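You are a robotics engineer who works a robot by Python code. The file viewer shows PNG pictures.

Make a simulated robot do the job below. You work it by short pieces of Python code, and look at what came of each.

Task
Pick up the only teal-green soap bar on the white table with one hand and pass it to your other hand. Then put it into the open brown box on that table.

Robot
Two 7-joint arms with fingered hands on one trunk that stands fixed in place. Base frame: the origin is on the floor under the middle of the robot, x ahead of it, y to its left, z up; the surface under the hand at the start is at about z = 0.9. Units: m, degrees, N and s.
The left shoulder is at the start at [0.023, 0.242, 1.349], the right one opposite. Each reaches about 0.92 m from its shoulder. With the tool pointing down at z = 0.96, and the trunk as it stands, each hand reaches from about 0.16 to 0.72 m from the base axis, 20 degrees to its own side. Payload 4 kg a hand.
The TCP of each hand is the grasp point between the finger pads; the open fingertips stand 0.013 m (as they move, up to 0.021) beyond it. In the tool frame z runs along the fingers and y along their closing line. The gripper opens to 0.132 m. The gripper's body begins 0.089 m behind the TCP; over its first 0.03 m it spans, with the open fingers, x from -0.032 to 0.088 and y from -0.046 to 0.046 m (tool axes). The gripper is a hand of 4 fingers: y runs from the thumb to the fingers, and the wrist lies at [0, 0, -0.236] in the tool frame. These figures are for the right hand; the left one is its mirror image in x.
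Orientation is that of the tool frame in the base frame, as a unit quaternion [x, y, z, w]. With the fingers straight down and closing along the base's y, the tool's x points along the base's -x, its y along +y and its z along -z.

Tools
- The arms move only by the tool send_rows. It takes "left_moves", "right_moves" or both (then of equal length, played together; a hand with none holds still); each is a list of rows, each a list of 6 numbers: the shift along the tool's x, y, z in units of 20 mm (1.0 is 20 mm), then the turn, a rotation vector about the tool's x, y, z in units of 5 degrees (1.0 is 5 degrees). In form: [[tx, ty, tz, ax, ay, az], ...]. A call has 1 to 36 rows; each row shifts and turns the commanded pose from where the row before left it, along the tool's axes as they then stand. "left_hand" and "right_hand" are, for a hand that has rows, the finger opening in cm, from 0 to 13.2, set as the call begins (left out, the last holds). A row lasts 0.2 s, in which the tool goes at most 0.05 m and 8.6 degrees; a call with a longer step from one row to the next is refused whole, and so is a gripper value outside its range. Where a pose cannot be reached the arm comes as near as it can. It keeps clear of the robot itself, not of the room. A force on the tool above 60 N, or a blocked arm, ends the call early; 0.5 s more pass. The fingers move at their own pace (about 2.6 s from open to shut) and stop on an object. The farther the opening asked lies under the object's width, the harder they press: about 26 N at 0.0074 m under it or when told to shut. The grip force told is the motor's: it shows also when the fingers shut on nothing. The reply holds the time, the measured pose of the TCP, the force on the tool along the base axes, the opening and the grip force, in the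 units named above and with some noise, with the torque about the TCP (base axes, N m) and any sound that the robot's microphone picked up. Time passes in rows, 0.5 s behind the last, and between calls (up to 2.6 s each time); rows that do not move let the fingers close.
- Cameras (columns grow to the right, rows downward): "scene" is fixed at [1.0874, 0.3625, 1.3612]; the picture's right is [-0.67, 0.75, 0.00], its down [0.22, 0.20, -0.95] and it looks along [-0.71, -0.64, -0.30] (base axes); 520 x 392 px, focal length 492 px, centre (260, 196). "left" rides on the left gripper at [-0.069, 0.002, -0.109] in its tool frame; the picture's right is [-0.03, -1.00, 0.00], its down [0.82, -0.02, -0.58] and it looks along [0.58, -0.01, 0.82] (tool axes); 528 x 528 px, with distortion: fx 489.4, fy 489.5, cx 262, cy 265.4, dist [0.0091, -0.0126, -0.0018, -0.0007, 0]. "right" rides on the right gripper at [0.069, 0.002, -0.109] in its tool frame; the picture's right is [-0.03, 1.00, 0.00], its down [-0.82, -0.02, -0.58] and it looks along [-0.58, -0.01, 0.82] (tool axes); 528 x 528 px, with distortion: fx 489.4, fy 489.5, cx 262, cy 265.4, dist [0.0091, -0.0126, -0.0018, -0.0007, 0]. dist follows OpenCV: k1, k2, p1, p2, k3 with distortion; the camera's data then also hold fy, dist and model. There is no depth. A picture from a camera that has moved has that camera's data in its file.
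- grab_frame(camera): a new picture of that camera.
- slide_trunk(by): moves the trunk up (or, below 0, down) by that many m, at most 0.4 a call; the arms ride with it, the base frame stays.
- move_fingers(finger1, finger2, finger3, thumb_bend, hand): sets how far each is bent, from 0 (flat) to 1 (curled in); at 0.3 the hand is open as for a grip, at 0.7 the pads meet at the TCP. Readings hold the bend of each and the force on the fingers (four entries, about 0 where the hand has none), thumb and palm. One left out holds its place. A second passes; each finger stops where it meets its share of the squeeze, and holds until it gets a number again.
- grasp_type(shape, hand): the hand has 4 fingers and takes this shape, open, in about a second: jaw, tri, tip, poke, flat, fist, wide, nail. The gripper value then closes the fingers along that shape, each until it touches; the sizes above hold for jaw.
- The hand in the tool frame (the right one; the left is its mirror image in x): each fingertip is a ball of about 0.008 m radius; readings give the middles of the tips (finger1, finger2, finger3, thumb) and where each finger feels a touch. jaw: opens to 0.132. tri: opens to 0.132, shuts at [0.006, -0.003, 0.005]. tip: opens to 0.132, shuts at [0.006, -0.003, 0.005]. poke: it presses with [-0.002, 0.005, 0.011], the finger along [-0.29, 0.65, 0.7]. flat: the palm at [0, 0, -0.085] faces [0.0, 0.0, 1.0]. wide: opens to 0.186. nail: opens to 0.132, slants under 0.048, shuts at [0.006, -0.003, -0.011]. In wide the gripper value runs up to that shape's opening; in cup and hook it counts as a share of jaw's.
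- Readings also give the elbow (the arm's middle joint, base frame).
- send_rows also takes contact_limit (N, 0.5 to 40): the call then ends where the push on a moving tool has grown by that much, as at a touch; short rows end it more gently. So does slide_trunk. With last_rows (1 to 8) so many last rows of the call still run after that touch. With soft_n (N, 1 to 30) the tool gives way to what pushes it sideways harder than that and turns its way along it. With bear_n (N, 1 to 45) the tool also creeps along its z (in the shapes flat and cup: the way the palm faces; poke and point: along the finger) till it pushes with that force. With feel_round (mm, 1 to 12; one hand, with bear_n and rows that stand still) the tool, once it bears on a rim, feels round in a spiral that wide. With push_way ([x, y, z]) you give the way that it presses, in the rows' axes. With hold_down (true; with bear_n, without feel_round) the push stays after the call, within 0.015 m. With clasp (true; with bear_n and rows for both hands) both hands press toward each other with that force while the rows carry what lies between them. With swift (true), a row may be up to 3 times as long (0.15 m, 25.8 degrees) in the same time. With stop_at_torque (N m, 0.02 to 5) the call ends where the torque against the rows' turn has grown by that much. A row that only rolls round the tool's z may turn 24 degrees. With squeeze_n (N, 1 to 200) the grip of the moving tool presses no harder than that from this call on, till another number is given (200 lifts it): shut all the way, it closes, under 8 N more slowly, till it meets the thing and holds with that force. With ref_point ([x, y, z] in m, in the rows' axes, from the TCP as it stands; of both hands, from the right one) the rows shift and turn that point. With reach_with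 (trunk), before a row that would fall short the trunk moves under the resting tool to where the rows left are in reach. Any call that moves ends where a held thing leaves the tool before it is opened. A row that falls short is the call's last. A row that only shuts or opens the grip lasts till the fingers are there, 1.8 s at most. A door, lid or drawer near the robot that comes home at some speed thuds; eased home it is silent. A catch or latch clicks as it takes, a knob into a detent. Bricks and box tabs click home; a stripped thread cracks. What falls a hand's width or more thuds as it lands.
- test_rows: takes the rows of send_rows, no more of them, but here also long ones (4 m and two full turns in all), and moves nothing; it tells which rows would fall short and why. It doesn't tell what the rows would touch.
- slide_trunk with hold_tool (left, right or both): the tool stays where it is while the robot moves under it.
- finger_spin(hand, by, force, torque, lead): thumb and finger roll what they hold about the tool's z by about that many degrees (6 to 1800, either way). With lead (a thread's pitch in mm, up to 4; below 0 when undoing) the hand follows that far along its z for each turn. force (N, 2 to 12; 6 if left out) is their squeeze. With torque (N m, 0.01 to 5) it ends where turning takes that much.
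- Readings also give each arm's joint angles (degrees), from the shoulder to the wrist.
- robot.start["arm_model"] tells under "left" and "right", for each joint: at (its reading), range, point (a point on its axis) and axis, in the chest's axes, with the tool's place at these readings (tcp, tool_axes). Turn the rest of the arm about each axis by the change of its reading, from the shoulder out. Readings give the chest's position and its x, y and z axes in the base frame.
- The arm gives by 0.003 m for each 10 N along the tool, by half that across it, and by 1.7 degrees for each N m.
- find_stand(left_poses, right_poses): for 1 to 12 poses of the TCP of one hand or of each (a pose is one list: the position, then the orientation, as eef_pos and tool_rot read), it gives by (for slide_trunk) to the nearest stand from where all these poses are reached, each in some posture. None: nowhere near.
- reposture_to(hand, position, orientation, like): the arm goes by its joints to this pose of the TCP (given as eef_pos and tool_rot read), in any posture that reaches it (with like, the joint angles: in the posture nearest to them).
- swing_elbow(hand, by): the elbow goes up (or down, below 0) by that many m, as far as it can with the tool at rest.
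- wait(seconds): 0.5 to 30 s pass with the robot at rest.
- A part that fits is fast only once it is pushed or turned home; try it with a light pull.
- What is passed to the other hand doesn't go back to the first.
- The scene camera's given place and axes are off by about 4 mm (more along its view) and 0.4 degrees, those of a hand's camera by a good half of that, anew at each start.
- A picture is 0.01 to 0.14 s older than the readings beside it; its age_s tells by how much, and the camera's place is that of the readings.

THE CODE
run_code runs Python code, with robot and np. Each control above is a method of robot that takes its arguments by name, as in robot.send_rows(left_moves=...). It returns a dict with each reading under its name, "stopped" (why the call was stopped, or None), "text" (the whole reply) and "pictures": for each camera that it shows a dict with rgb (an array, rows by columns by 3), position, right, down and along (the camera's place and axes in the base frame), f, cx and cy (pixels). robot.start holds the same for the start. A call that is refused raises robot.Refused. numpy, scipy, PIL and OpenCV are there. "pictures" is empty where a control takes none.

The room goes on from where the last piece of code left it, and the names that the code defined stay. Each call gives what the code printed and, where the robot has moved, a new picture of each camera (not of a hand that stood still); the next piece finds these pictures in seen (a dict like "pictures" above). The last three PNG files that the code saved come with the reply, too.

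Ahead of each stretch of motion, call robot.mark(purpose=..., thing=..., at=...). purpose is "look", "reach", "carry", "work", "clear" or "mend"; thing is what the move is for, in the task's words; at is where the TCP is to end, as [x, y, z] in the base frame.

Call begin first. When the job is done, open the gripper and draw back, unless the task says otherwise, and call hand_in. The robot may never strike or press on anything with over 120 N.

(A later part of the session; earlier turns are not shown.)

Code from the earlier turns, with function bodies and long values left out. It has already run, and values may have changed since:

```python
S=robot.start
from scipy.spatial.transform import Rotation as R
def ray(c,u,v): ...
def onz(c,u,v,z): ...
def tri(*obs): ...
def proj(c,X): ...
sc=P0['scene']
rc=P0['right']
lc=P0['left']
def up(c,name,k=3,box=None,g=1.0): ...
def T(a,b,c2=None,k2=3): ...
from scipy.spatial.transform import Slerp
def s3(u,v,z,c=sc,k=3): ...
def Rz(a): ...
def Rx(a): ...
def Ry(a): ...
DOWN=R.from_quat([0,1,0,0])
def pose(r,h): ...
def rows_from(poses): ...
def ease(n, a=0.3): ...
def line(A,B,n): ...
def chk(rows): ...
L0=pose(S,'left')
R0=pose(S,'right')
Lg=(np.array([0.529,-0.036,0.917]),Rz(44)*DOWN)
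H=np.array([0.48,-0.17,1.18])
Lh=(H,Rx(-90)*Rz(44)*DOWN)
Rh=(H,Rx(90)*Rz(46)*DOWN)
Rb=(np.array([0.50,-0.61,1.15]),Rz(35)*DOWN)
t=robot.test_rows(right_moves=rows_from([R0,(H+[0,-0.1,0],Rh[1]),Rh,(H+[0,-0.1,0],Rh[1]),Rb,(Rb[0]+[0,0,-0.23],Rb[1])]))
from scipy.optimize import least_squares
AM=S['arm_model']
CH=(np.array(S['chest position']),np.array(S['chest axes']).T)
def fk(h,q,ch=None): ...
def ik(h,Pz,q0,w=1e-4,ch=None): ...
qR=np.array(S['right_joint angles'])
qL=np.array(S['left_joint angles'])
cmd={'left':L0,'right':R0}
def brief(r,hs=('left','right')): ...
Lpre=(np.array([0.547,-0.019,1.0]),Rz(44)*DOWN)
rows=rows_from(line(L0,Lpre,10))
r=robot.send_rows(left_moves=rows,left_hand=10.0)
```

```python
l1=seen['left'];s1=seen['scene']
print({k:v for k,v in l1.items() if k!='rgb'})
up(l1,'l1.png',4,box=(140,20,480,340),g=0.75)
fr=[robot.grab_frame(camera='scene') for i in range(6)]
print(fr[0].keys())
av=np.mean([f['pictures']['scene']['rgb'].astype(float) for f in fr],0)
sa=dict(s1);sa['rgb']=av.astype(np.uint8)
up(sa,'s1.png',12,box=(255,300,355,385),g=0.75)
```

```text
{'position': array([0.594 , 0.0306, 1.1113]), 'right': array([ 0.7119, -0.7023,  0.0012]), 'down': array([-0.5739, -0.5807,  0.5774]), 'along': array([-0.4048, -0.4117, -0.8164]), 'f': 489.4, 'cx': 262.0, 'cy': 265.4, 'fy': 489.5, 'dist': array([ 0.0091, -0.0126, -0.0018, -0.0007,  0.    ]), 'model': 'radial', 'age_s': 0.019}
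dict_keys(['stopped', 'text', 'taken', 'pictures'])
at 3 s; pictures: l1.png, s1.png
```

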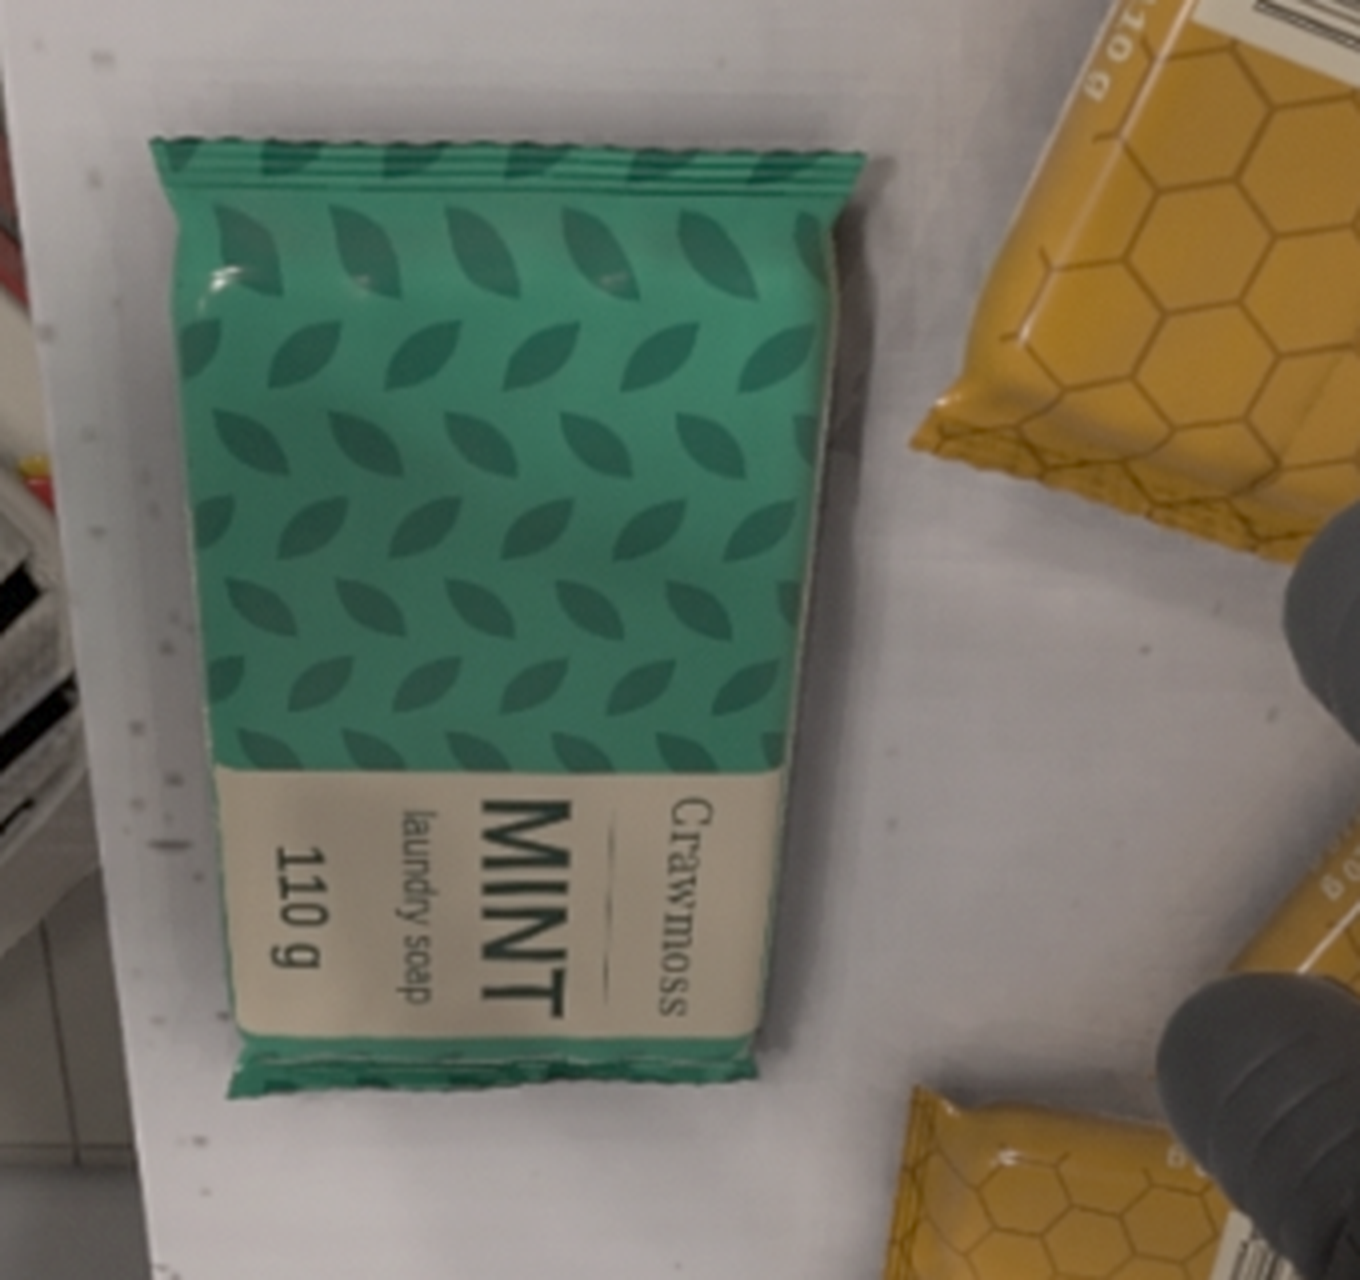

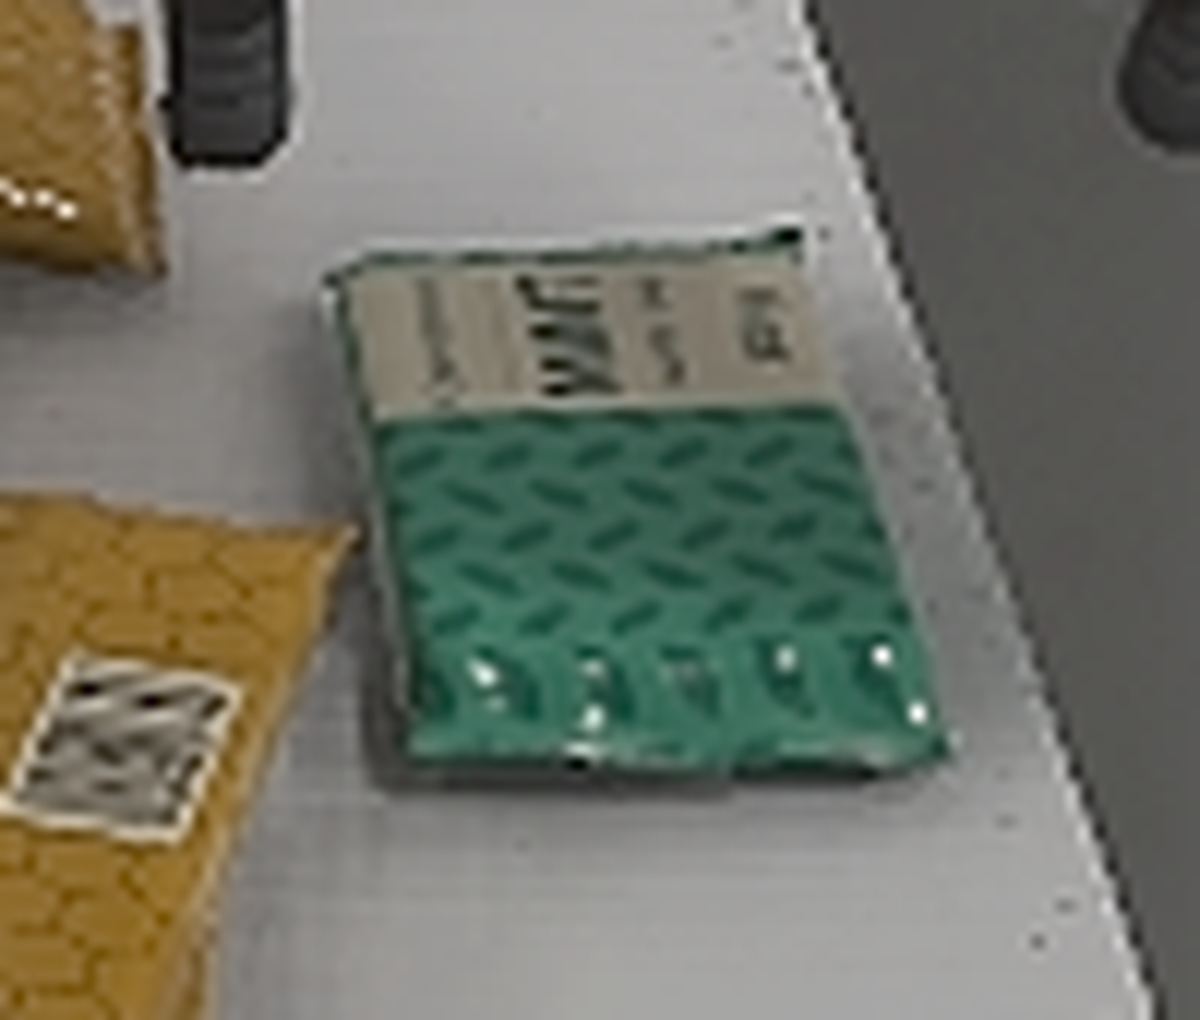

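```python
def Lp(u,v): return (l1,140+(u+.5)/4-.5,20+(v+.5)/4-.5)
def Sp(u,v): return (s1,255+(u+.5)/12-.5,300+(v+.5)/12-.5)
pts={}
for n,a,b in [('nearL',(150,140),(952,765)),('nearR',(866,154),(408,752)),('farL',(228,1098),(802,232)),('farR',(758,1077),(325,275)),('labL',(217,767),(843,405)),('labR',(783,769),(378,424)),('M',(527,820),(580,378)),('110',(300,905),(765,325)),('ycorner',(910,445),(358,528)),('y2corner',(918,1087),(163,272)),('speck',(168,845),(890,418)),('speck2',(200,1141),(788,66)),('speck3',(102,57),(1066,905))]:
    X,e=tri(Lp(*a),Sp(*b));pts[n]=X;print(n,X,np.round(e,4))
# left-vs-right hand camera
print('y2',tri(Lp(918,1087),(rc,(1584+.5)/3-.5+3,(440+.5)/3-.5+4)), tri((l1,354,382),(rc,1513/3-.33,345/3-.33)))
print('lid inner',tri((l1,263,501),(lc,965/2,170/2)))
for z in (0.900,0.905,0.91):
    q={n:onz(*Lp(*a),z) for n,a in dict(nl=(150,140),nr=(866,154),fl=(228,1098),fr=(758,1077),sl1=(172,290),sr1=(836,260),sl2=(232,1000),sr2=(764,1000),ll=(210,767),lr=(792,769)).items()}
    c=(q['nl']+q['nr']+q['fl']+q['fr'])/4
    ax=(q['sl1']-q['sl2'])+(q['sr1']-q['sr2'])
    print(z,'c',c,'ang',np.degrees(np.arctan2(ax[1],ax[0])),'len',np.linalg.norm(q['nl']+q['nr']-q['fl']-q['fr'])/2,'w',np.linalg.norm(q['ll']-q['lr']),'wseam',np.linalg.norm(q['nl']-q['nr']),'midw',(q['ll']+q['lr'])/2)
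```

```text
nearL [0.537  0.0219 0.8951] [0.0004 0.0004]
nearR [ 0.5882 -0.0278  0.9013] [0.0015 0.0015]
farL [ 0.4457 -0.0664  0.8943] [0.0007 0.0007]
farR [ 0.502  -0.1131  0.8955] [0.0027 0.0027]
labL [ 0.4894 -0.0286  0.9025] [0.0001 0.0001]
labR [ 0.538  -0.0738  0.9046] [0.0021 0.0021]
M [ 0.5116 -0.0583  0.9051] [0.0011 0.0011]
110 [ 0.482  -0.048   0.9036] [0.0009 0.0009]
ycorner [ 0.5746 -0.0475  0.9183] [0.0018 0.0018]
y2corner [ 0.5171 -0.1304  0.8958] [0.0022 0.0022]
speck [ 0.4674 -0.0358  0.8866] [0.0007 0.0007]
speck2 [ 0.4701 -0.0506  0.9382] [0.0018 0.0018]
speck3 [0.5329 0.0331 0.8772] [0.0031 0.0031]
y2 (array([ 0.517 , -0.1311,  0.8975]), [0.001167499763783725, 0.001167499763783821]) (array([ 0.4725, -0.1739,  0.9083]), [0.000626020409940987, 0.000626020409941071])
lid inner (array([ 0.3514, -0.2167,  0.9193]), [2.4925864373662824e-06, 2.4925864373822925e-06])
0.9 c [ 0.5203 -0.0461  0.9   ] ang 45.22705899309586 len 0.1212568448622633 w 0.07136277192745502 wseam 0.07258359737532545 midw [ 0.5129 -0.054   0.9   ]
0.905 c [ 0.522  -0.0443  0.905 ] ang 45.22705899309584 len 0.11838753949401293 w 0.06967411191970649 wseam 0.07086604892820463 midw [ 0.5148 -0.052   0.905 ]
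0.91 c [ 0.5238 -0.0425  0.91  ] ang 45.22705899309585 len 0.11551823412576251 w 0.0679854519119579 wseam 0.06914850048108381 midw [ 0.5168 -0.05    0.91  ]
at 3 s; pictures: none, as the robot has not moved
```

```python
def bez(ctrl,r0,r1,n,rot_span=(0,1),a=0.3):
    ctrl=np.array(ctrl,float)
    def B(t):
        c=ctrl.copy()
        while len(c)>1: c=c[:-1]*(1-t)+c[1:]*t
        return c[0]
    ts=np.linspace(0,1,400);P=np.array([B(t) for t in ts]);d=np.r_[0,np.cumsum(np.linalg.norm(np.diff(P,axis=0),axis=1))];d/=d[-1]
    sl=Slerp([0,1],R.concatenate([r0,r1]));out=[]
    for s in ease(n,a):
        s=min(1,s);u=np.clip((s-rot_span[0])/(rot_span[1]-rot_span[0]),0,1)
        out.append((B(np.interp(s,d,ts)),sl(u)))
    return out
ang=45.2
es=np.array([np.cos(np.radians(ang)),np.sin(np.radians(ang)),0]);ew=np.array([es[1],-es[0],0])
soap_c=np.array([0.5192,-0.0472,0.896])
G=soap_c-0.007*es
Rg=Rz(ang)*DOWN
G1=np.r_[G[:2],0.912]
path=bez([cmd['left'][0],np.r_[G[:2],0.985],np.r_[G[:2],0.97],G1],cmd['left'][1],Rg,7,(0,.6))
for p,_ in path: print(p)
robot.mark(purpose='reach',thing='teal-green soap bar',at=[float(G[0]),float(G[1]),0.902])
r=robot.send_rows(left_moves=rows_from(path),left_hand=9.2);cmd['left']=path[-1]
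brief(r,['left'])
```

```text
[ 0.547 -0.019  1.   ]
[ 0.5421 -0.024   0.9976]
[ 0.5304 -0.0358  0.9902]
[ 0.5201 -0.0463  0.9767]
[ 0.5155 -0.0509  0.9577]
[ 0.5144 -0.052   0.9376]
[ 0.5143 -0.0522  0.9194]
[ 0.5143 -0.0522  0.912 ]
t 5.0 stopped None
left pos [0.5129, -0.052, 0.9134] rot [-0.383, 0.924, 0.0, -0.001] F [0.0, 0.4, 0.6] M [-0.05, -0.04, 0.01] w 0.0889 grip 0.1
   ff [0.0, 0.1, 0.8, 0.0, 0.1, 0.0] tips [[-0.0175, 0.0542, 0.0051], [0.018, 0.0541, 0.0047], [0.0176, -0.0533, 0.0052], [-0.0187, -0.0547, 0.0058]] q [73.7, 2.0, -98.3, 65.9, -102.1, 75.3, 21.7] elbow [0.3611, 0.2231, 1.241]
at 5 s; pictures: scene, left
```

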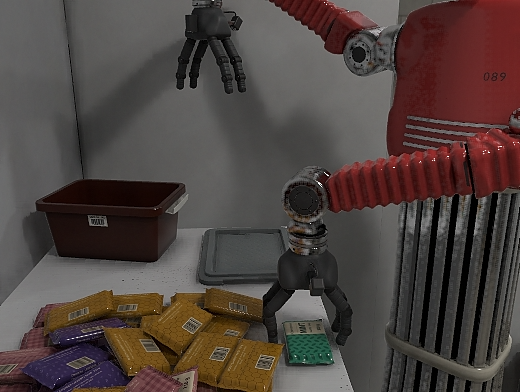

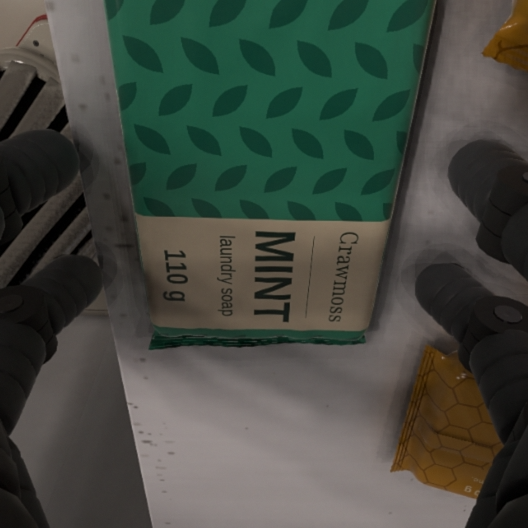

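```python
l2=seen['left'];s2=seen['scene']
up(l2,'l2.png',3,g=0.7);up(s2,'s2.png',8,box=(245,270,375,385),g=0.7)
print(r['text'])
for n,a,b in [('farL',(228,1098),(148.5,349)),('farR',(758,1077),(366,343)),('labL',(217,767),(137.5,215.5)),('labR',(783,769),(390,221.5)),('ycorner',(910,445),(482.5,54)),('y2',(918,1087),(426.5,346)),('speck',(168,845),(124,246)),('speck2',(200,1141),(133,380))]:
    X,e=tri(Lp(*a),(l2,*b));print(n,X,np.round(e,4))
```

```text
time_s: 5.0
left_eef_pos: [0.5129, -0.052, 0.9134]
left_tool_rot: [-0.383, 0.924, 0.0, -0.001]
left_contact_force: [0.0, 0.4, 0.6]
left_moment: [-0.05, -0.04, 0.01]
left_width: 0.0889
left_grip_force: 0.1
left_shape: jaw
left_bend: [0.42, 0.42, 0.42, 0.43]
left_finger forces: [0.0, 0.1, 0.8, 0.0, 0.1, 0.0]
left_fingertips: [[-0.0175, 0.0542, 0.0051], [0.018, 0.0541, 0.0047], [0.0176, -0.0533, 0.0052], [-0.0187, -0.0547, 0.0058]]
left_touch: [-, -, [0.0177, -0.0571, 0.0134], -]
left_joint angles: [73.7, 2.0, -98.3, 65.9, -102.1, 75.3, 21.7]
left_elbow: [0.3611, 0.2231, 1.241]
right_eef_pos: [0.3774, -0.4124, 1.2825]
right_tool_rot: [0.0, 1.0, 0.0, -0.001]
right_contact_force: [-0.8, -0.2, -0.7]
right_moment: [0.02, -0.02, 0.01]
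right_width: 0.1316
right_grip_force: 0.0
right_shape: jaw
right_bend: [0.3, 0.3, 0.3, 0.3]
right_finger forces: [0.0, 0.0, 0.0, 0.0, 0.0, 0.0]
right_fingertips: [[0.0181, 0.0739, 0.0052], [-0.0182, 0.0743, 0.0052], [-0.0179, -0.074, 0.0064], [0.0181, -0.074, 0.0048]]
right_joint angles: [-6.2, 121.1, 16.0, 112.6, -58.5, 85.1, 117.6]
right_elbow: [0.0778, -0.5408, 1.5327]
left joints allow a turn about the tool's z of: [190.0, -150.0]
trunk travel left (down, up): [-0.575, 0.18]
chest position: [0.0029, -0.0004, 1.346]
chest axes: [[0.9999, 0.0001, -0.0109], [-0.0001, 1.0, 0.0], [0.0109, 0.0, 0.9999]]
farL [ 0.4549 -0.0598  0.9073] [0.0012 0.0012]
farR [ 0.5027 -0.1158  0.8959] [0.0002 0.0002]
labL [ 0.4983 -0.0233  0.9187] [0.0009 0.0009]
labR [ 0.5389 -0.0761  0.9034] [0.0007 0.0007]
ycorner [ 0.5762 -0.0445  0.9269] [0.0011 0.0011]
y2 [ 0.5164 -0.1354  0.8927] [0.0002 0.0002]
speck [ 0.477  -0.0308  0.9017] [0.0011 0.0011]
speck2 [ 0.4619 -0.0531  0.9285] [0.0005 0.0005]
at 5 s; pictures: l2.png, s2.png
```

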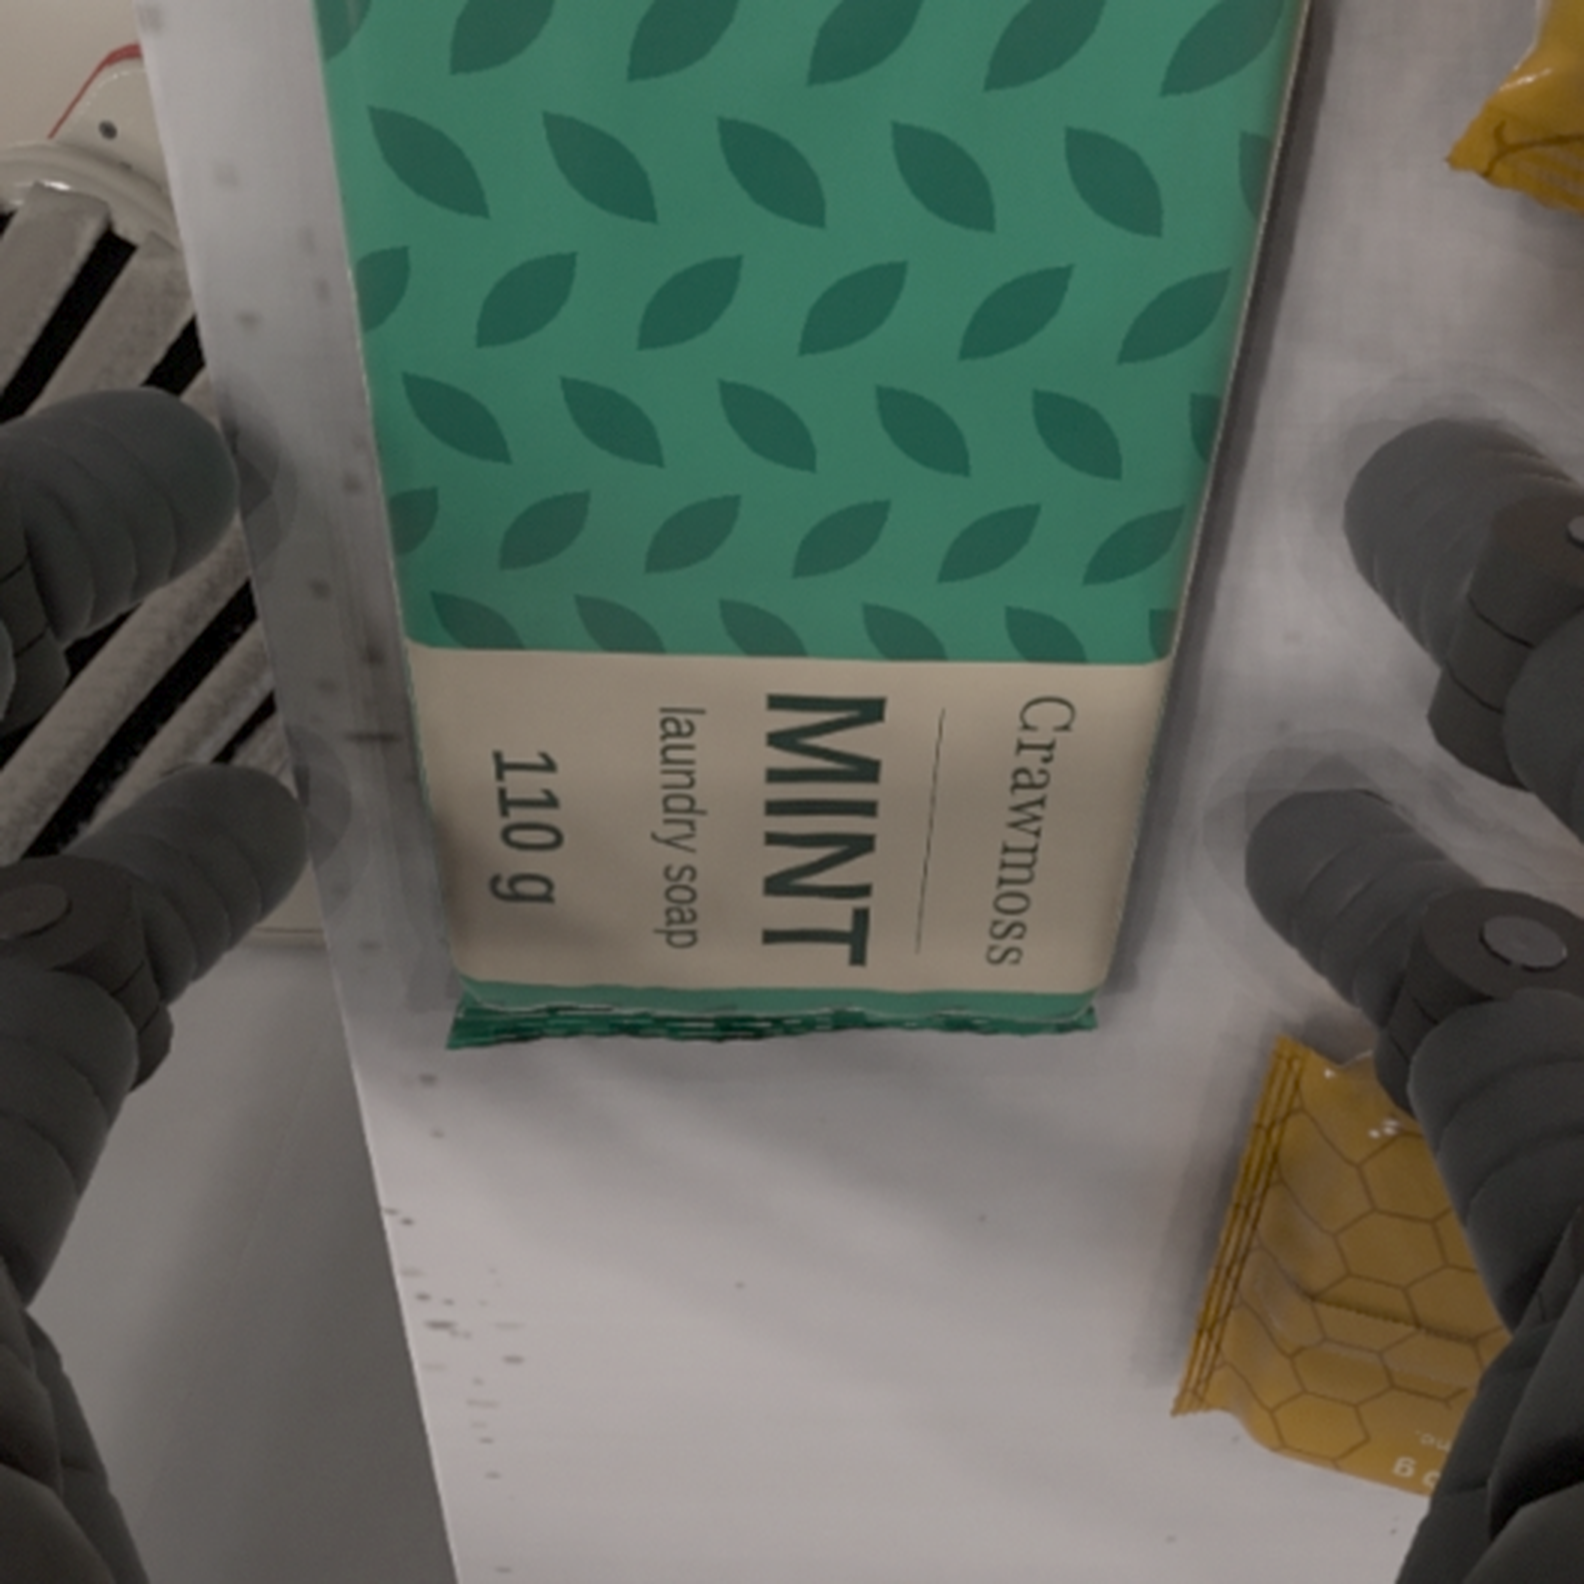

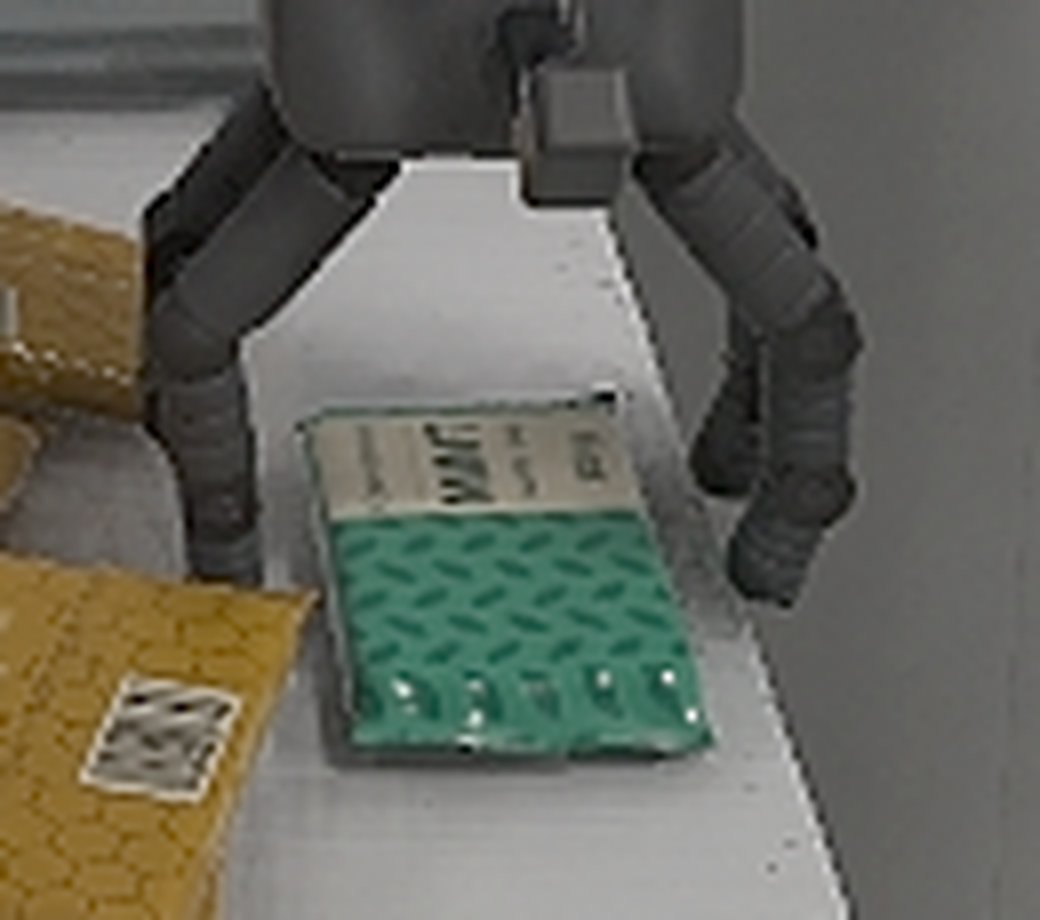

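```python
robot.mark(purpose='reach',thing='teal-green soap bar',at=[float(G[0]),float(G[1]),0.913])
r=robot.send_rows(left_moves=[[0,0,0,0,0,0]],left_hand=0,squeeze_n=20)
print(r['text'])
```

```text
time_s: 6.1
left_eef_pos: [0.5128, -0.052, 0.9136]
left_tool_rot: [-0.383, 0.924, 0.0, -0.001]
left_contact_force: [0.3, -0.9, 0.7]
left_mean force: [0.06, 0.35, 1.14]
left_moment: [0.02, 0.01, 0.0]
left_width: 0.0734
left_grip_force: 0.1
left_shape: jaw
left_bend: [0.46, 0.47, 0.5, 0.47]
left_finger forces: [0.5, 0.2, 1.0, 0.0, 0.1, 0.0]
left_fingertips: [[-0.0185, 0.0487, 0.0049], [0.018, 0.0458, 0.0049], [0.0174, -0.0422, 0.005], [-0.018, -0.0444, 0.0055]]
left_touch: [[-0.0229, 0.0496, 0.0139], -, [0.0178, -0.0414, 0.0124], -]
left_joint angles: [73.7, 2.0, -98.2, 65.9, -102.1, 75.4, 21.7]
left_elbow: [0.3607, 0.2234, 1.24]
right_eef_pos: [0.3775, -0.4125, 1.2823]
right_tool_rot: [0.0, 1.0, 0.0, -0.001]
right_contact_force: [-0.8, -0.5, -0.1]
right_mean force: [-0.03, 0.03, 0.13]
right_moment: [0.02, -0.01, 0.01]
right_width: 0.1316
right_grip_force: 0.0
right_shape: jaw
right_bend: [0.3, 0.3, 0.3, 0.3]
right_finger forces: [0.0, 0.0, 0.0, 0.1, 0.0, 0.1]
right_fingertips: [[0.0181, 0.0739, 0.0052], [-0.0182, 0.0743, 0.0052], [-0.0179, -0.074, 0.0064], [0.0181, -0.074, 0.0048]]
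right_joint angles: [-6.3, 121.1, 16.0, 112.6, -58.5, 85.1, 117.6]
right_elbow: [0.0778, -0.5408, 1.5327]
left joints allow a turn about the tool's z of: [190.0, -150.0]
trunk travel left (down, up): [-0.575, 0.18]
chest position: [0.0031, -0.0005, 1.346]
chest axes: [[0.9999, 0.0001, -0.011], [-0.0001, 1.0, 0.0001], [0.011, -0.0001, 0.9999]]
at 6 s; pictures: scene, left
```

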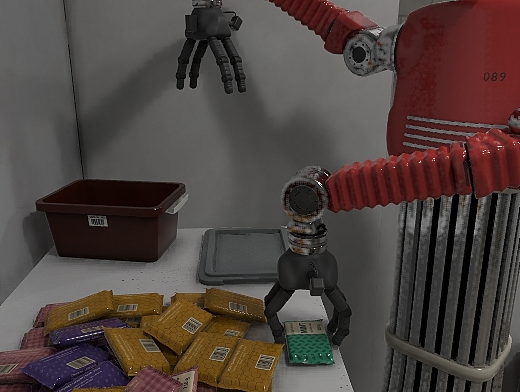

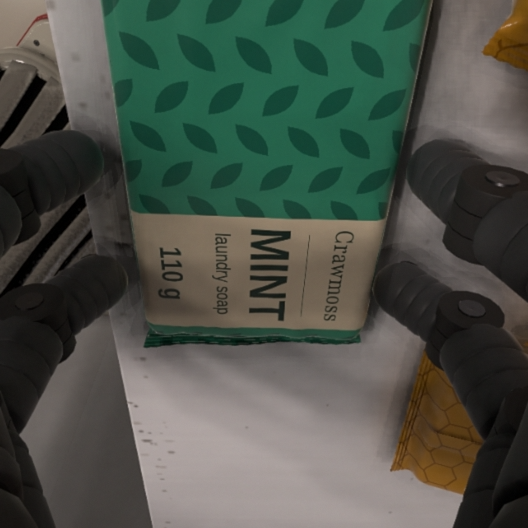

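```python
rows=[[0,0,-0.04,0,0,0],[0,0,0,0,0,0],[0,0,0,0,0,0]]
r=robot.send_rows(left_moves=rows,left_hand=0)
cmd['left']=(cmd['left'][0]+[0,0,0.0008],cmd['left'][1])
print(r['text'])
```

```text
time_s: 7.5
left_eef_pos: [0.5135, -0.0525, 0.9151]
left_tool_rot: [-0.383, 0.924, 0.0, -0.001]
left_contact_force: [-0.3, -0.1, 0.3]
left_mean force: [-0.18, -0.17, 0.78]
left_moment: [0.05, 0.02, 0.02]
left_width: 0.0594
left_grip_force: 20.0
left_shape: jaw
left_bend: [0.48, 0.47, 0.55, 0.54]
left_finger forces: [17.8, 17.9, 17.0, 0.1, 18.3, 0.0]
left_fingertips: [[-0.0188, 0.0448, 0.0052], [0.018, 0.0458, 0.0049], [0.018, -0.0327, 0.0048], [-0.0185, -0.0339, 0.0053]]
left_touch: [[-0.0183, 0.0402, 0.0067], [0.0189, 0.0414, 0.0062], [0.018, -0.0282, 0.0048], [-0.0193, -0.0285, 0.0044]]
left_joint angles: [73.8, 2.1, -98.3, 66.0, -102.1, 75.5, 21.7]
left_elbow: [0.36, 0.2237, 1.2435]
right_eef_pos: [0.3775, -0.4125, 1.2824]
right_tool_rot: [0.0, 1.0, 0.0, -0.001]
right_contact_force: [0.5, 0.9, 0.3]
right_mean force: [-0.1, -0.02, -0.12]
right_moment: [-0.02, -0.01, -0.02]
right_width: 0.1316
right_grip_force: 0.1
right_shape: jaw
right_bend: [0.3, 0.3, 0.3, 0.3]
right_finger forces: [0.0, 0.1, 0.0, 0.1, 0.0, 0.1]
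right_fingertips: [[0.0181, 0.0739, 0.0052], [-0.0182, 0.0743, 0.0052], [-0.0179, -0.074, 0.0064], [0.0181, -0.074, 0.0048]]
right_joint angles: [-6.3, 121.1, 16.0, 112.6, -58.5, 85.1, 117.6]
right_elbow: [0.0778, -0.5408, 1.5327]
left joints allow a turn about the tool's z of: [190.0, -150.0]
trunk travel left (down, up): [-0.575, 0.18]
chest position: [0.0031, -0.0004, 1.346]
chest axes: [[0.9999, 0.0001, -0.011], [-0.0001, 1.0, 0.0001], [0.011, -0.0001, 0.9999]]
at 8 s; pictures: scene, left
```

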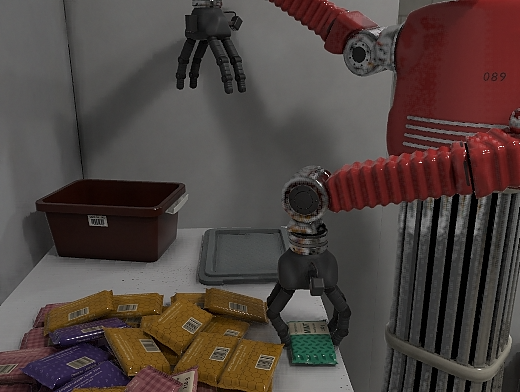

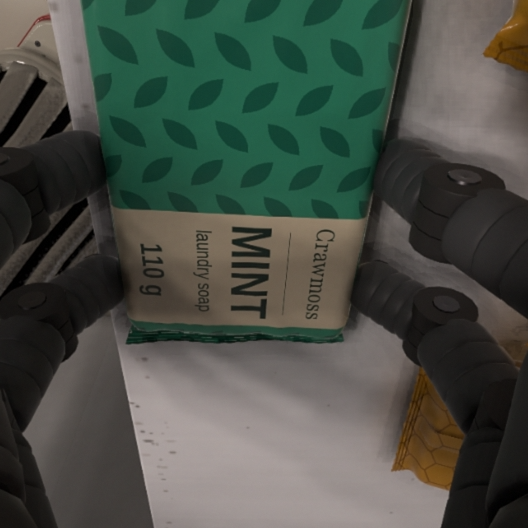

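```python
l3=seen['left'];Lm=pose(r,'left')
def in_tool(c,u,v,Pz,zt):
    p,d=ray(c,u,v);p=Pz[1].inv().apply(p-Pz[0]);d=Pz[1].inv().apply(d)
    return p+d*(zt-p[2])/d[2]
for zt in (0.006,0.008,0.010): print(zt,in_tool(l3,126.5,343,Lm,zt),in_tool(l3,344,342,Lm,zt))
for zt in (0.001,0.003): print('label',in_tool(l3,113,208,Lm,zt),in_tool(l3,368,218,Lm,zt), 'sides',in_tool(l3,80,0,Lm,zt+.004),in_tool(l3,412,0,Lm,zt+.004))
q={n:onz(*Lp(*a),0.907) for n,a in dict(nl=(150,140),nr=(866,154),fl=(228,1098),fr=(758,1077)).items()}
lab=onz(*Lp(500,769),0.9135)
print({n:round(float((x-lab)@es),4) for n,x in q.items()})
H=np.array([0.48,-0.16,1.19])
RLh=Rx(-90)*Rg
Lh=(H,RLh)
c0=cmd['left'][0]
pathL=bez([c0,c0+[0,0,0.12],c0+[0,0,0.2],H+[0,0.06,0],H],Rg,RLh,18,(0.14,1),a=0.25)
rowsL=rows_from(pathL);print(chk(rowsL))
print(robot.test_rows(left_moves=rowsL)['text'])
# right: z opposite to left's, y along left's x
M=RLh.as_matrix();zr=-M[:,2];yr=M[:,0];RRh=R.from_matrix(np.c_[np.cross(yr,zr),yr,zr]);print(RRh.as_matrix())
Rpre=(H-zr*0.085,RRh)
qR=np.array(r['right_joint angles'])
for q0 in ([36,54,-40,93,-30,66,47],[25,60,-40,100,-35,70,55],[30,45,-25,95,-40,70,55]):
    q1,e,a,el=ik('right',Rpre,np.array(q0,float));print(q1.round(0),e,el)
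    for t in np.linspace(0,1,7):
        p,o,ps=fk('right',qR+(q1-qR)*t);print('  ',p,'elbow',ps[3],'wall',round((ps[3][0]+ps[3][1]+0.71)/1.414,3),'wrist',ps[5])
```

```text
0.006 [0.0424 0.0427 0.006 ] [ 0.0402 -0.0269  0.006 ]
0.008 [0.0444 0.0434 0.008 ] [ 0.0422 -0.0274  0.008 ]
0.01 [0.0463 0.0441 0.01  ] [ 0.0441 -0.0279  0.01  ]
label [-0.0094  0.0379  0.001 ] [-0.0081 -0.0265  0.001 ] sides [-0.055   0.0386  0.005 ] [-0.0566 -0.0289  0.005 ]
label [-0.0083  0.0386  0.003 ] [-0.007 -0.027  0.003] sides [-0.0547  0.0392  0.007 ] [-0.0564 -0.0295  0.007 ]
{'nl': 0.0661, 'nr': 0.065, 'fl': -0.0536, 'fr': -0.0498}
(18, np.float64(0.0222), np.float64(7.09))
every row is in reach
left fingertips at the last pose, as now bent (base frame): [[0.459, -0.165, 1.146], [0.433, -0.165, 1.171], [0.489, -0.165, 1.227], [0.515, -0.165, 1.202]]
[[-0.7096 -0.7046  0.    ]
 [ 0.     -0.      1.    ]
 [-0.7046  0.7096  0.    ]]
[ 36.  59. -37.  86. -25.  76.  46.] 3.088676080941176e-07 [ 0.1568 -0.5356  1.2003]
   [ 0.3762 -0.413   1.2849] elbow [ 0.075  -0.5408  1.5336] wall 0.173 wrist [ 0.3766 -0.4131  1.5213]
   [ 0.3756 -0.423   1.2632] elbow [ 0.0532 -0.5717  1.4775] wall 0.135 wrist [ 0.3703 -0.4898  1.4899]
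   [ 0.3839 -0.4172  1.2392] elbow [ 0.0456 -0.5904  1.4148] wall 0.117 wrist [ 0.3695 -0.5453  1.4374]
   [ 0.4009 -0.3961  1.2168] elbow [ 0.0536 -0.596   1.3506] wall 0.118 wrist [ 0.3799 -0.5737  1.3714]
   [ 0.425  -0.36    1.1996] elbow [ 0.0764 -0.5884  1.2904] wall 0.14 wrist [ 0.4036 -0.572   1.3019]
   [ 0.4528 -0.3094  1.1901] elbow [ 0.112 -0.568  1.239] wall 0.18 wrist [ 0.4386 -0.5403  1.2388]
   [ 0.48  -0.245  1.19 ] elbow [ 0.1568 -0.5356  1.2003] wall 0.234 wrist [ 0.4799 -0.4814  1.19  ]
[ 33.  57. -32.  86. -29.  77.  48.] 5.791371430877071e-07 [ 0.1557 -0.5294  1.1877]
   [ 0.3762 -0.413   1.2849] elbow [ 0.075  -0.5408  1.5336] wall 0.173 wrist [ 0.3766 -0.4131  1.5213]
   [ 0.3771 -0.4229  1.2636] elbow [ 0.0541 -0.5724  1.4757] wall 0.136 wrist [ 0.3707 -0.4888  1.4906]
   [ 0.386  -0.4176  1.2397] elbow [ 0.047  -0.591   1.4111] wall 0.117 wrist [ 0.3703 -0.544   1.4388]
   [ 0.403  -0.3969  1.217 ] elbow [ 0.0549 -0.5959  1.345 ] wall 0.12 wrist [ 0.3807 -0.5728  1.3733]
   [ 0.4266 -0.3609  1.1992] elbow [ 0.0773 -0.5869  1.2826] wall 0.142 wrist [ 0.404  -0.5718  1.3037]
   [ 0.4537 -0.31    1.1895] elbow [ 0.112  -0.5644  1.2289] wall 0.182 wrist [ 0.4387 -0.5405  1.2399]
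   [ 0.48  -0.245  1.19 ] elbow [ 0.1557 -0.5294  1.1877] wall 0.238 wrist [ 0.4799 -0.4814  1.19  ]
[ 29.  52. -22.  86. -36.  80.  53.] 3.551399974108166e-07 [ 0.155  -0.5129  1.1607]
   [ 0.3762 -0.413   1.2849] elbow [ 0.075  -0.5408  1.5336] wall 0.173 wrist [ 0.3766 -0.4131  1.5213]
   [ 0.3796 -0.4233  1.2648] elbow [ 0.0555 -0.5739  1.4712] wall 0.135 wrist [ 0.371  -0.4875  1.4921]
   [ 0.3897 -0.4191  1.2408] elbow [ 0.0493 -0.5923  1.4019] wall 0.118 wrist [ 0.3708 -0.5425  1.4415]
   [ 0.4068 -0.3993  1.2172] elbow [ 0.0574 -0.5952  1.331 ] wall 0.122 wrist [ 0.3812 -0.572   1.3766]
   [ 0.4296 -0.3633  1.1984] elbow [ 0.0793 -0.5824  1.264 ] wall 0.146 wrist [ 0.4042 -0.572   1.3067]
   [ 0.4554 -0.3115  1.1883] elbow [ 0.113  -0.5546  1.2059] wall 0.19 wrist [ 0.4386 -0.5413  1.2415]
   [ 0.48  -0.245  1.19 ] elbow [ 0.155  -0.5129  1.1607] wall 0.249 wrist [ 0.4799 -0.4814  1.19  ]
at 8 s; pictures: scene
```

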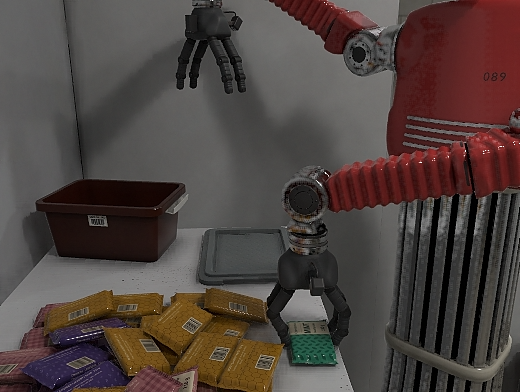

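```python
robot.mark(purpose='carry',thing='teal-green soap bar',at=[float(x) for x in H])
r=robot.send_rows(left_moves=rowsL);cmd['left']=pathL[-1]
print(r['text'])
```

```text
time_s: 11.7
left_eef_pos: [0.4784, -0.1598, 1.1901]
left_tool_rot: [0.271, -0.653, 0.654, 0.27]
left_contact_force: [0.1, 0.5, -1.2]
left_moment: [0.04, -0.01, 0.0]
left_width: 0.0595
left_grip_force: 20.1
left_shape: jaw
left_bend: [0.48, 0.47, 0.55, 0.54]
left_finger forces: [18.1, 17.9, 17.1, 0.0, 18.0, 0.1]
left_fingertips: [[-0.0188, 0.0448, 0.0052], [0.018, 0.0458, 0.0049], [0.018, -0.0327, 0.0048], [-0.0185, -0.0339, 0.0053]]
left_touch: [[-0.0181, 0.0403, 0.0059], [0.0196, 0.0407, 0.0057], [0.018, -0.0272, 0.0045], [-0.0189, -0.0282, 0.0048]]
left_joint angles: [45.9, 18.2, -54.9, 94.0, -64.8, 36.9, -17.8]
left_elbow: [0.2813, 0.3273, 1.1219]
right_eef_pos: [0.3774, -0.4124, 1.2825]
right_tool_rot: [0.0, 1.0, 0.0, -0.001]
right_contact_force: [-0.4, 0.6, 0.4]
right_moment: [0.03, 0.0, 0.0]
right_width: 0.1316
right_grip_force: 0.1
right_shape: jaw
right_bend: [0.3, 0.3, 0.3, 0.3]
right_finger forces: [0.0, 0.1, 0.0, 0.0, 0.1, 0.0]
right_fingertips: [[0.0181, 0.0739, 0.0052], [-0.0182, 0.0743, 0.0052], [-0.0179, -0.074, 0.0064], [0.0181, -0.074, 0.0048]]
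right_joint angles: [-6.4, 121.0, 15.9, 112.9, -58.7, 84.7, 117.7]
right_elbow: [0.0766, -0.5431, 1.534]
left joints allow a turn about the tool's z of: [160.0, -280.0]
trunk travel left (down, up): [-0.575, 0.18]
chest position: [0.0031, 0.0001, 1.3491]
chest axes: [[0.9999, -0.0001, -0.0105], [0.0001, 1.0, 0.0], [0.0105, 0.0, 0.9999]]
at 12 s; pictures: scene, left
```

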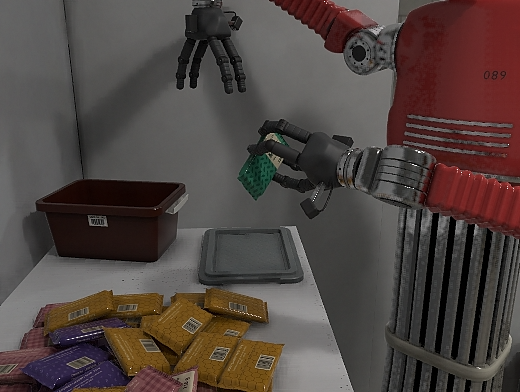

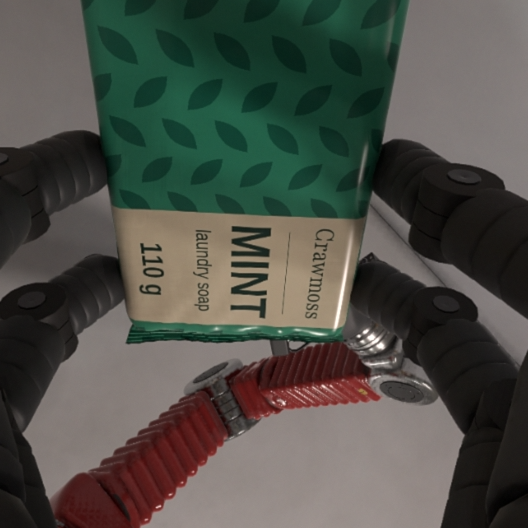

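```python
Lm=pose(r,'left')
soapL=np.array([-0.0153,0.0058,0.008])
C=Lm[0]+RLh.apply(soapL);print(C)
Ms=(RLh*Rz(1.3)).as_matrix();zr=-Ms[:,2];yr=Ms[:,0];RRh=R.from_matrix(np.c_[np.cross(yr,zr),yr,zr])
Rpre=(C-zr*0.075,RRh)
q1,e,a,el=ik('right',Rpre,np.array([33,57,-32,86,-29,77,48.]));print(q1,e,el)
robot.mark(purpose='reach',thing='teal-green soap bar',at=[float(x) for x in C])
r=robot.reposture_to(hand='right',position=[float(x) for x in Rpre[0]],orientation=[float(x) for x in RRh.as_quat()],like=[float(x) for x in q1])
cmd['right']=Rpre
print(r['text'])
```

```text
[ 0.4851 -0.1678  1.1752]
[ 32.9401  55.1413 -32.2788  83.7936 -29.6577  77.5871  45.6329] 1.0751891051651437e-07 [ 0.1602 -0.5231  1.1805]
time_s: 16.0
left_eef_pos: [0.4785, -0.1599, 1.1901]
left_tool_rot: [0.271, -0.653, 0.654, 0.27]
left_contact_force: [0.2, 0.3, -1.3]
left_moment: [0.01, 0.03, 0.0]
left_width: 0.0595
left_grip_force: 20.0
left_shape: jaw
left_bend: [0.48, 0.47, 0.55, 0.54]
left_finger forces: [18.1, 18.0, 17.0, 0.0, 18.0, 0.0]
left_fingertips: [[-0.0188, 0.0448, 0.0052], [0.018, 0.0458, 0.0049], [0.018, -0.0327, 0.0048], [-0.0185, -0.0339, 0.0053]]
left_touch: [[-0.0184, 0.0392, 0.0056], [0.0188, 0.0411, 0.0059], [0.018, -0.0278, 0.0051], [-0.0193, -0.029, 0.0052]]
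left_joint angles: [46.1, 18.3, -54.9, 94.2, -64.9, 36.9, -17.5]
left_elbow: [0.2795, 0.3303, 1.1217]
right_eef_pos: [0.4852, -0.2431, 1.1759]
right_tool_rot: [-0.276, 0.651, 0.651, 0.276]
right_contact_force: [-0.1, -0.9, 0.3]
right_moment: [0.0, 0.0, 0.02]
right_width: 0.1316
right_grip_force: 0.0
right_shape: jaw
right_bend: [0.3, 0.3, 0.3, 0.3]
right_finger forces: [0.1, 0.1, 0.0, 0.0, 0.0, 0.0]
right_fingertips: [[0.0181, 0.0739, 0.0052], [-0.0182, 0.0743, 0.0052], [-0.0179, -0.074, 0.0064], [0.0181, -0.074, 0.0048]]
right_joint angles: [32.5, 55.0, -31.4, 84.1, -30.2, 77.7, 46.3]
right_elbow: [0.1582, -0.5236, 1.1798]
trunk travel left (down, up): [-0.575, 0.18]
chest position: [0.0045, 0.0004, 1.3493]
chest axes: [[0.9999, -0.0002, -0.0109], [0.0002, 1.0, 0.0001], [0.0109, -0.0001, 0.9999]]
at 16 s; pictures: scene, right
```

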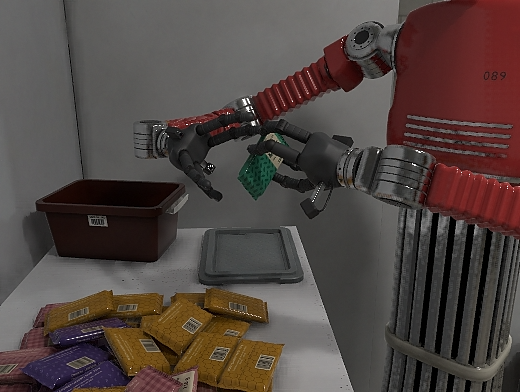

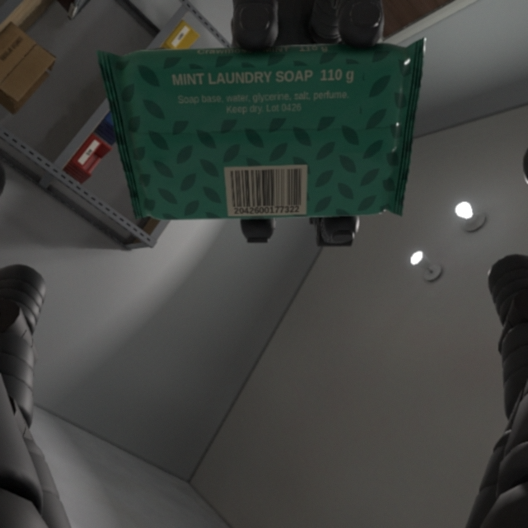

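```python
r1=seen['right'];Rm=pose(r,'right');Lm=pose(r,'left')
l4=robot.grab_frame(camera='left')['pictures']['left']
up(r1,'r1.png',4,box=(80,0,440,270),g=0.7);up(l4,'l4.png',2,g=0.7)
toR=lambda X: Rm[1].inv().apply(X-Rm[0])
for zt in (0.072,0.075,0.078):
    cs=np.array([in_tool(r1,u,v,Rm,zt) for u,v in [(97.5,52),(425,38),(402,214.5),(136,221)]]);print(zt,cs.round(4).tolist(),cs.mean(0))
for t in r['left_fingertips']:
    X=Lm[0]+Lm[1].apply(t);print('ltip in R',toR(X),proj(r1,X))
for a,b in [((126.5,343),(425,38)),((344,342),(402,214.5))]:
    X,e=tri((l4,*a),(r1,*b));print(toR(X),e,Lm[1].inv().apply(X-Lm[0]))
for t in r['right_fingertips']:
    X=Rm[0]+Rm[1].apply(t);print('rtip',proj(r1,X),proj(l4,X),proj(seen['scene'],X))
```

```text
0.072 [[0.0332, -0.0549, 0.072], [0.0349, 0.0579, 0.072], [-0.0338, 0.0597, 0.072], [-0.0342, -0.0534, 0.072]] [0.0001 0.0023 0.072 ]
0.075 [[0.0326, -0.0559, 0.075], [0.0344, 0.0588, 0.075], [-0.0355, 0.0606, 0.075], [-0.0359, -0.0543, 0.075]] [-0.0011  0.0023  0.075 ]
0.078 [[0.032, -0.0568, 0.078], [0.0338, 0.0597, 0.078], [-0.0372, 0.0616, 0.078], [-0.0376, -0.0552, 0.078]] [-0.0022  0.0023  0.078 ]
ltip in R [ 0.0395 -0.0034  0.0779] [245.6039  24.9794]
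ltip in R [0.0399 0.0334 0.0782] [351.7171  20.6508]
ltip in R [-0.0385  0.0322  0.0784] [334.2398 218.1832]
ltip in R [-0.0392 -0.0044  0.078 ] [251.4337 221.706 ]
[0.0354 0.0595 0.0783] [0.0016397386855005723, 0.001639738685500452] [0.0441 0.0417 0.0048]
[-0.0347  0.0604  0.074 ] [0.0002018722711904803, 0.00020187227119040593] [ 0.0462 -0.0284  0.0092]
rtip [550.1802 163.058 ] [206.6891 255.2702] [258.5275 125.9715]
rtip [512.3624 279.2186] [284.6648 258.5338] [249.1415 112.9046]
rtip [ 11.3326 285.6443] [ 318.1214 -162.4249] [207.0545 180.9966]
rtip [-37.0851 176.9507] [ 193.977  -168.4564] [217.5921 192.2583]
at 16 s; pictures: r1.png, l4.png
```

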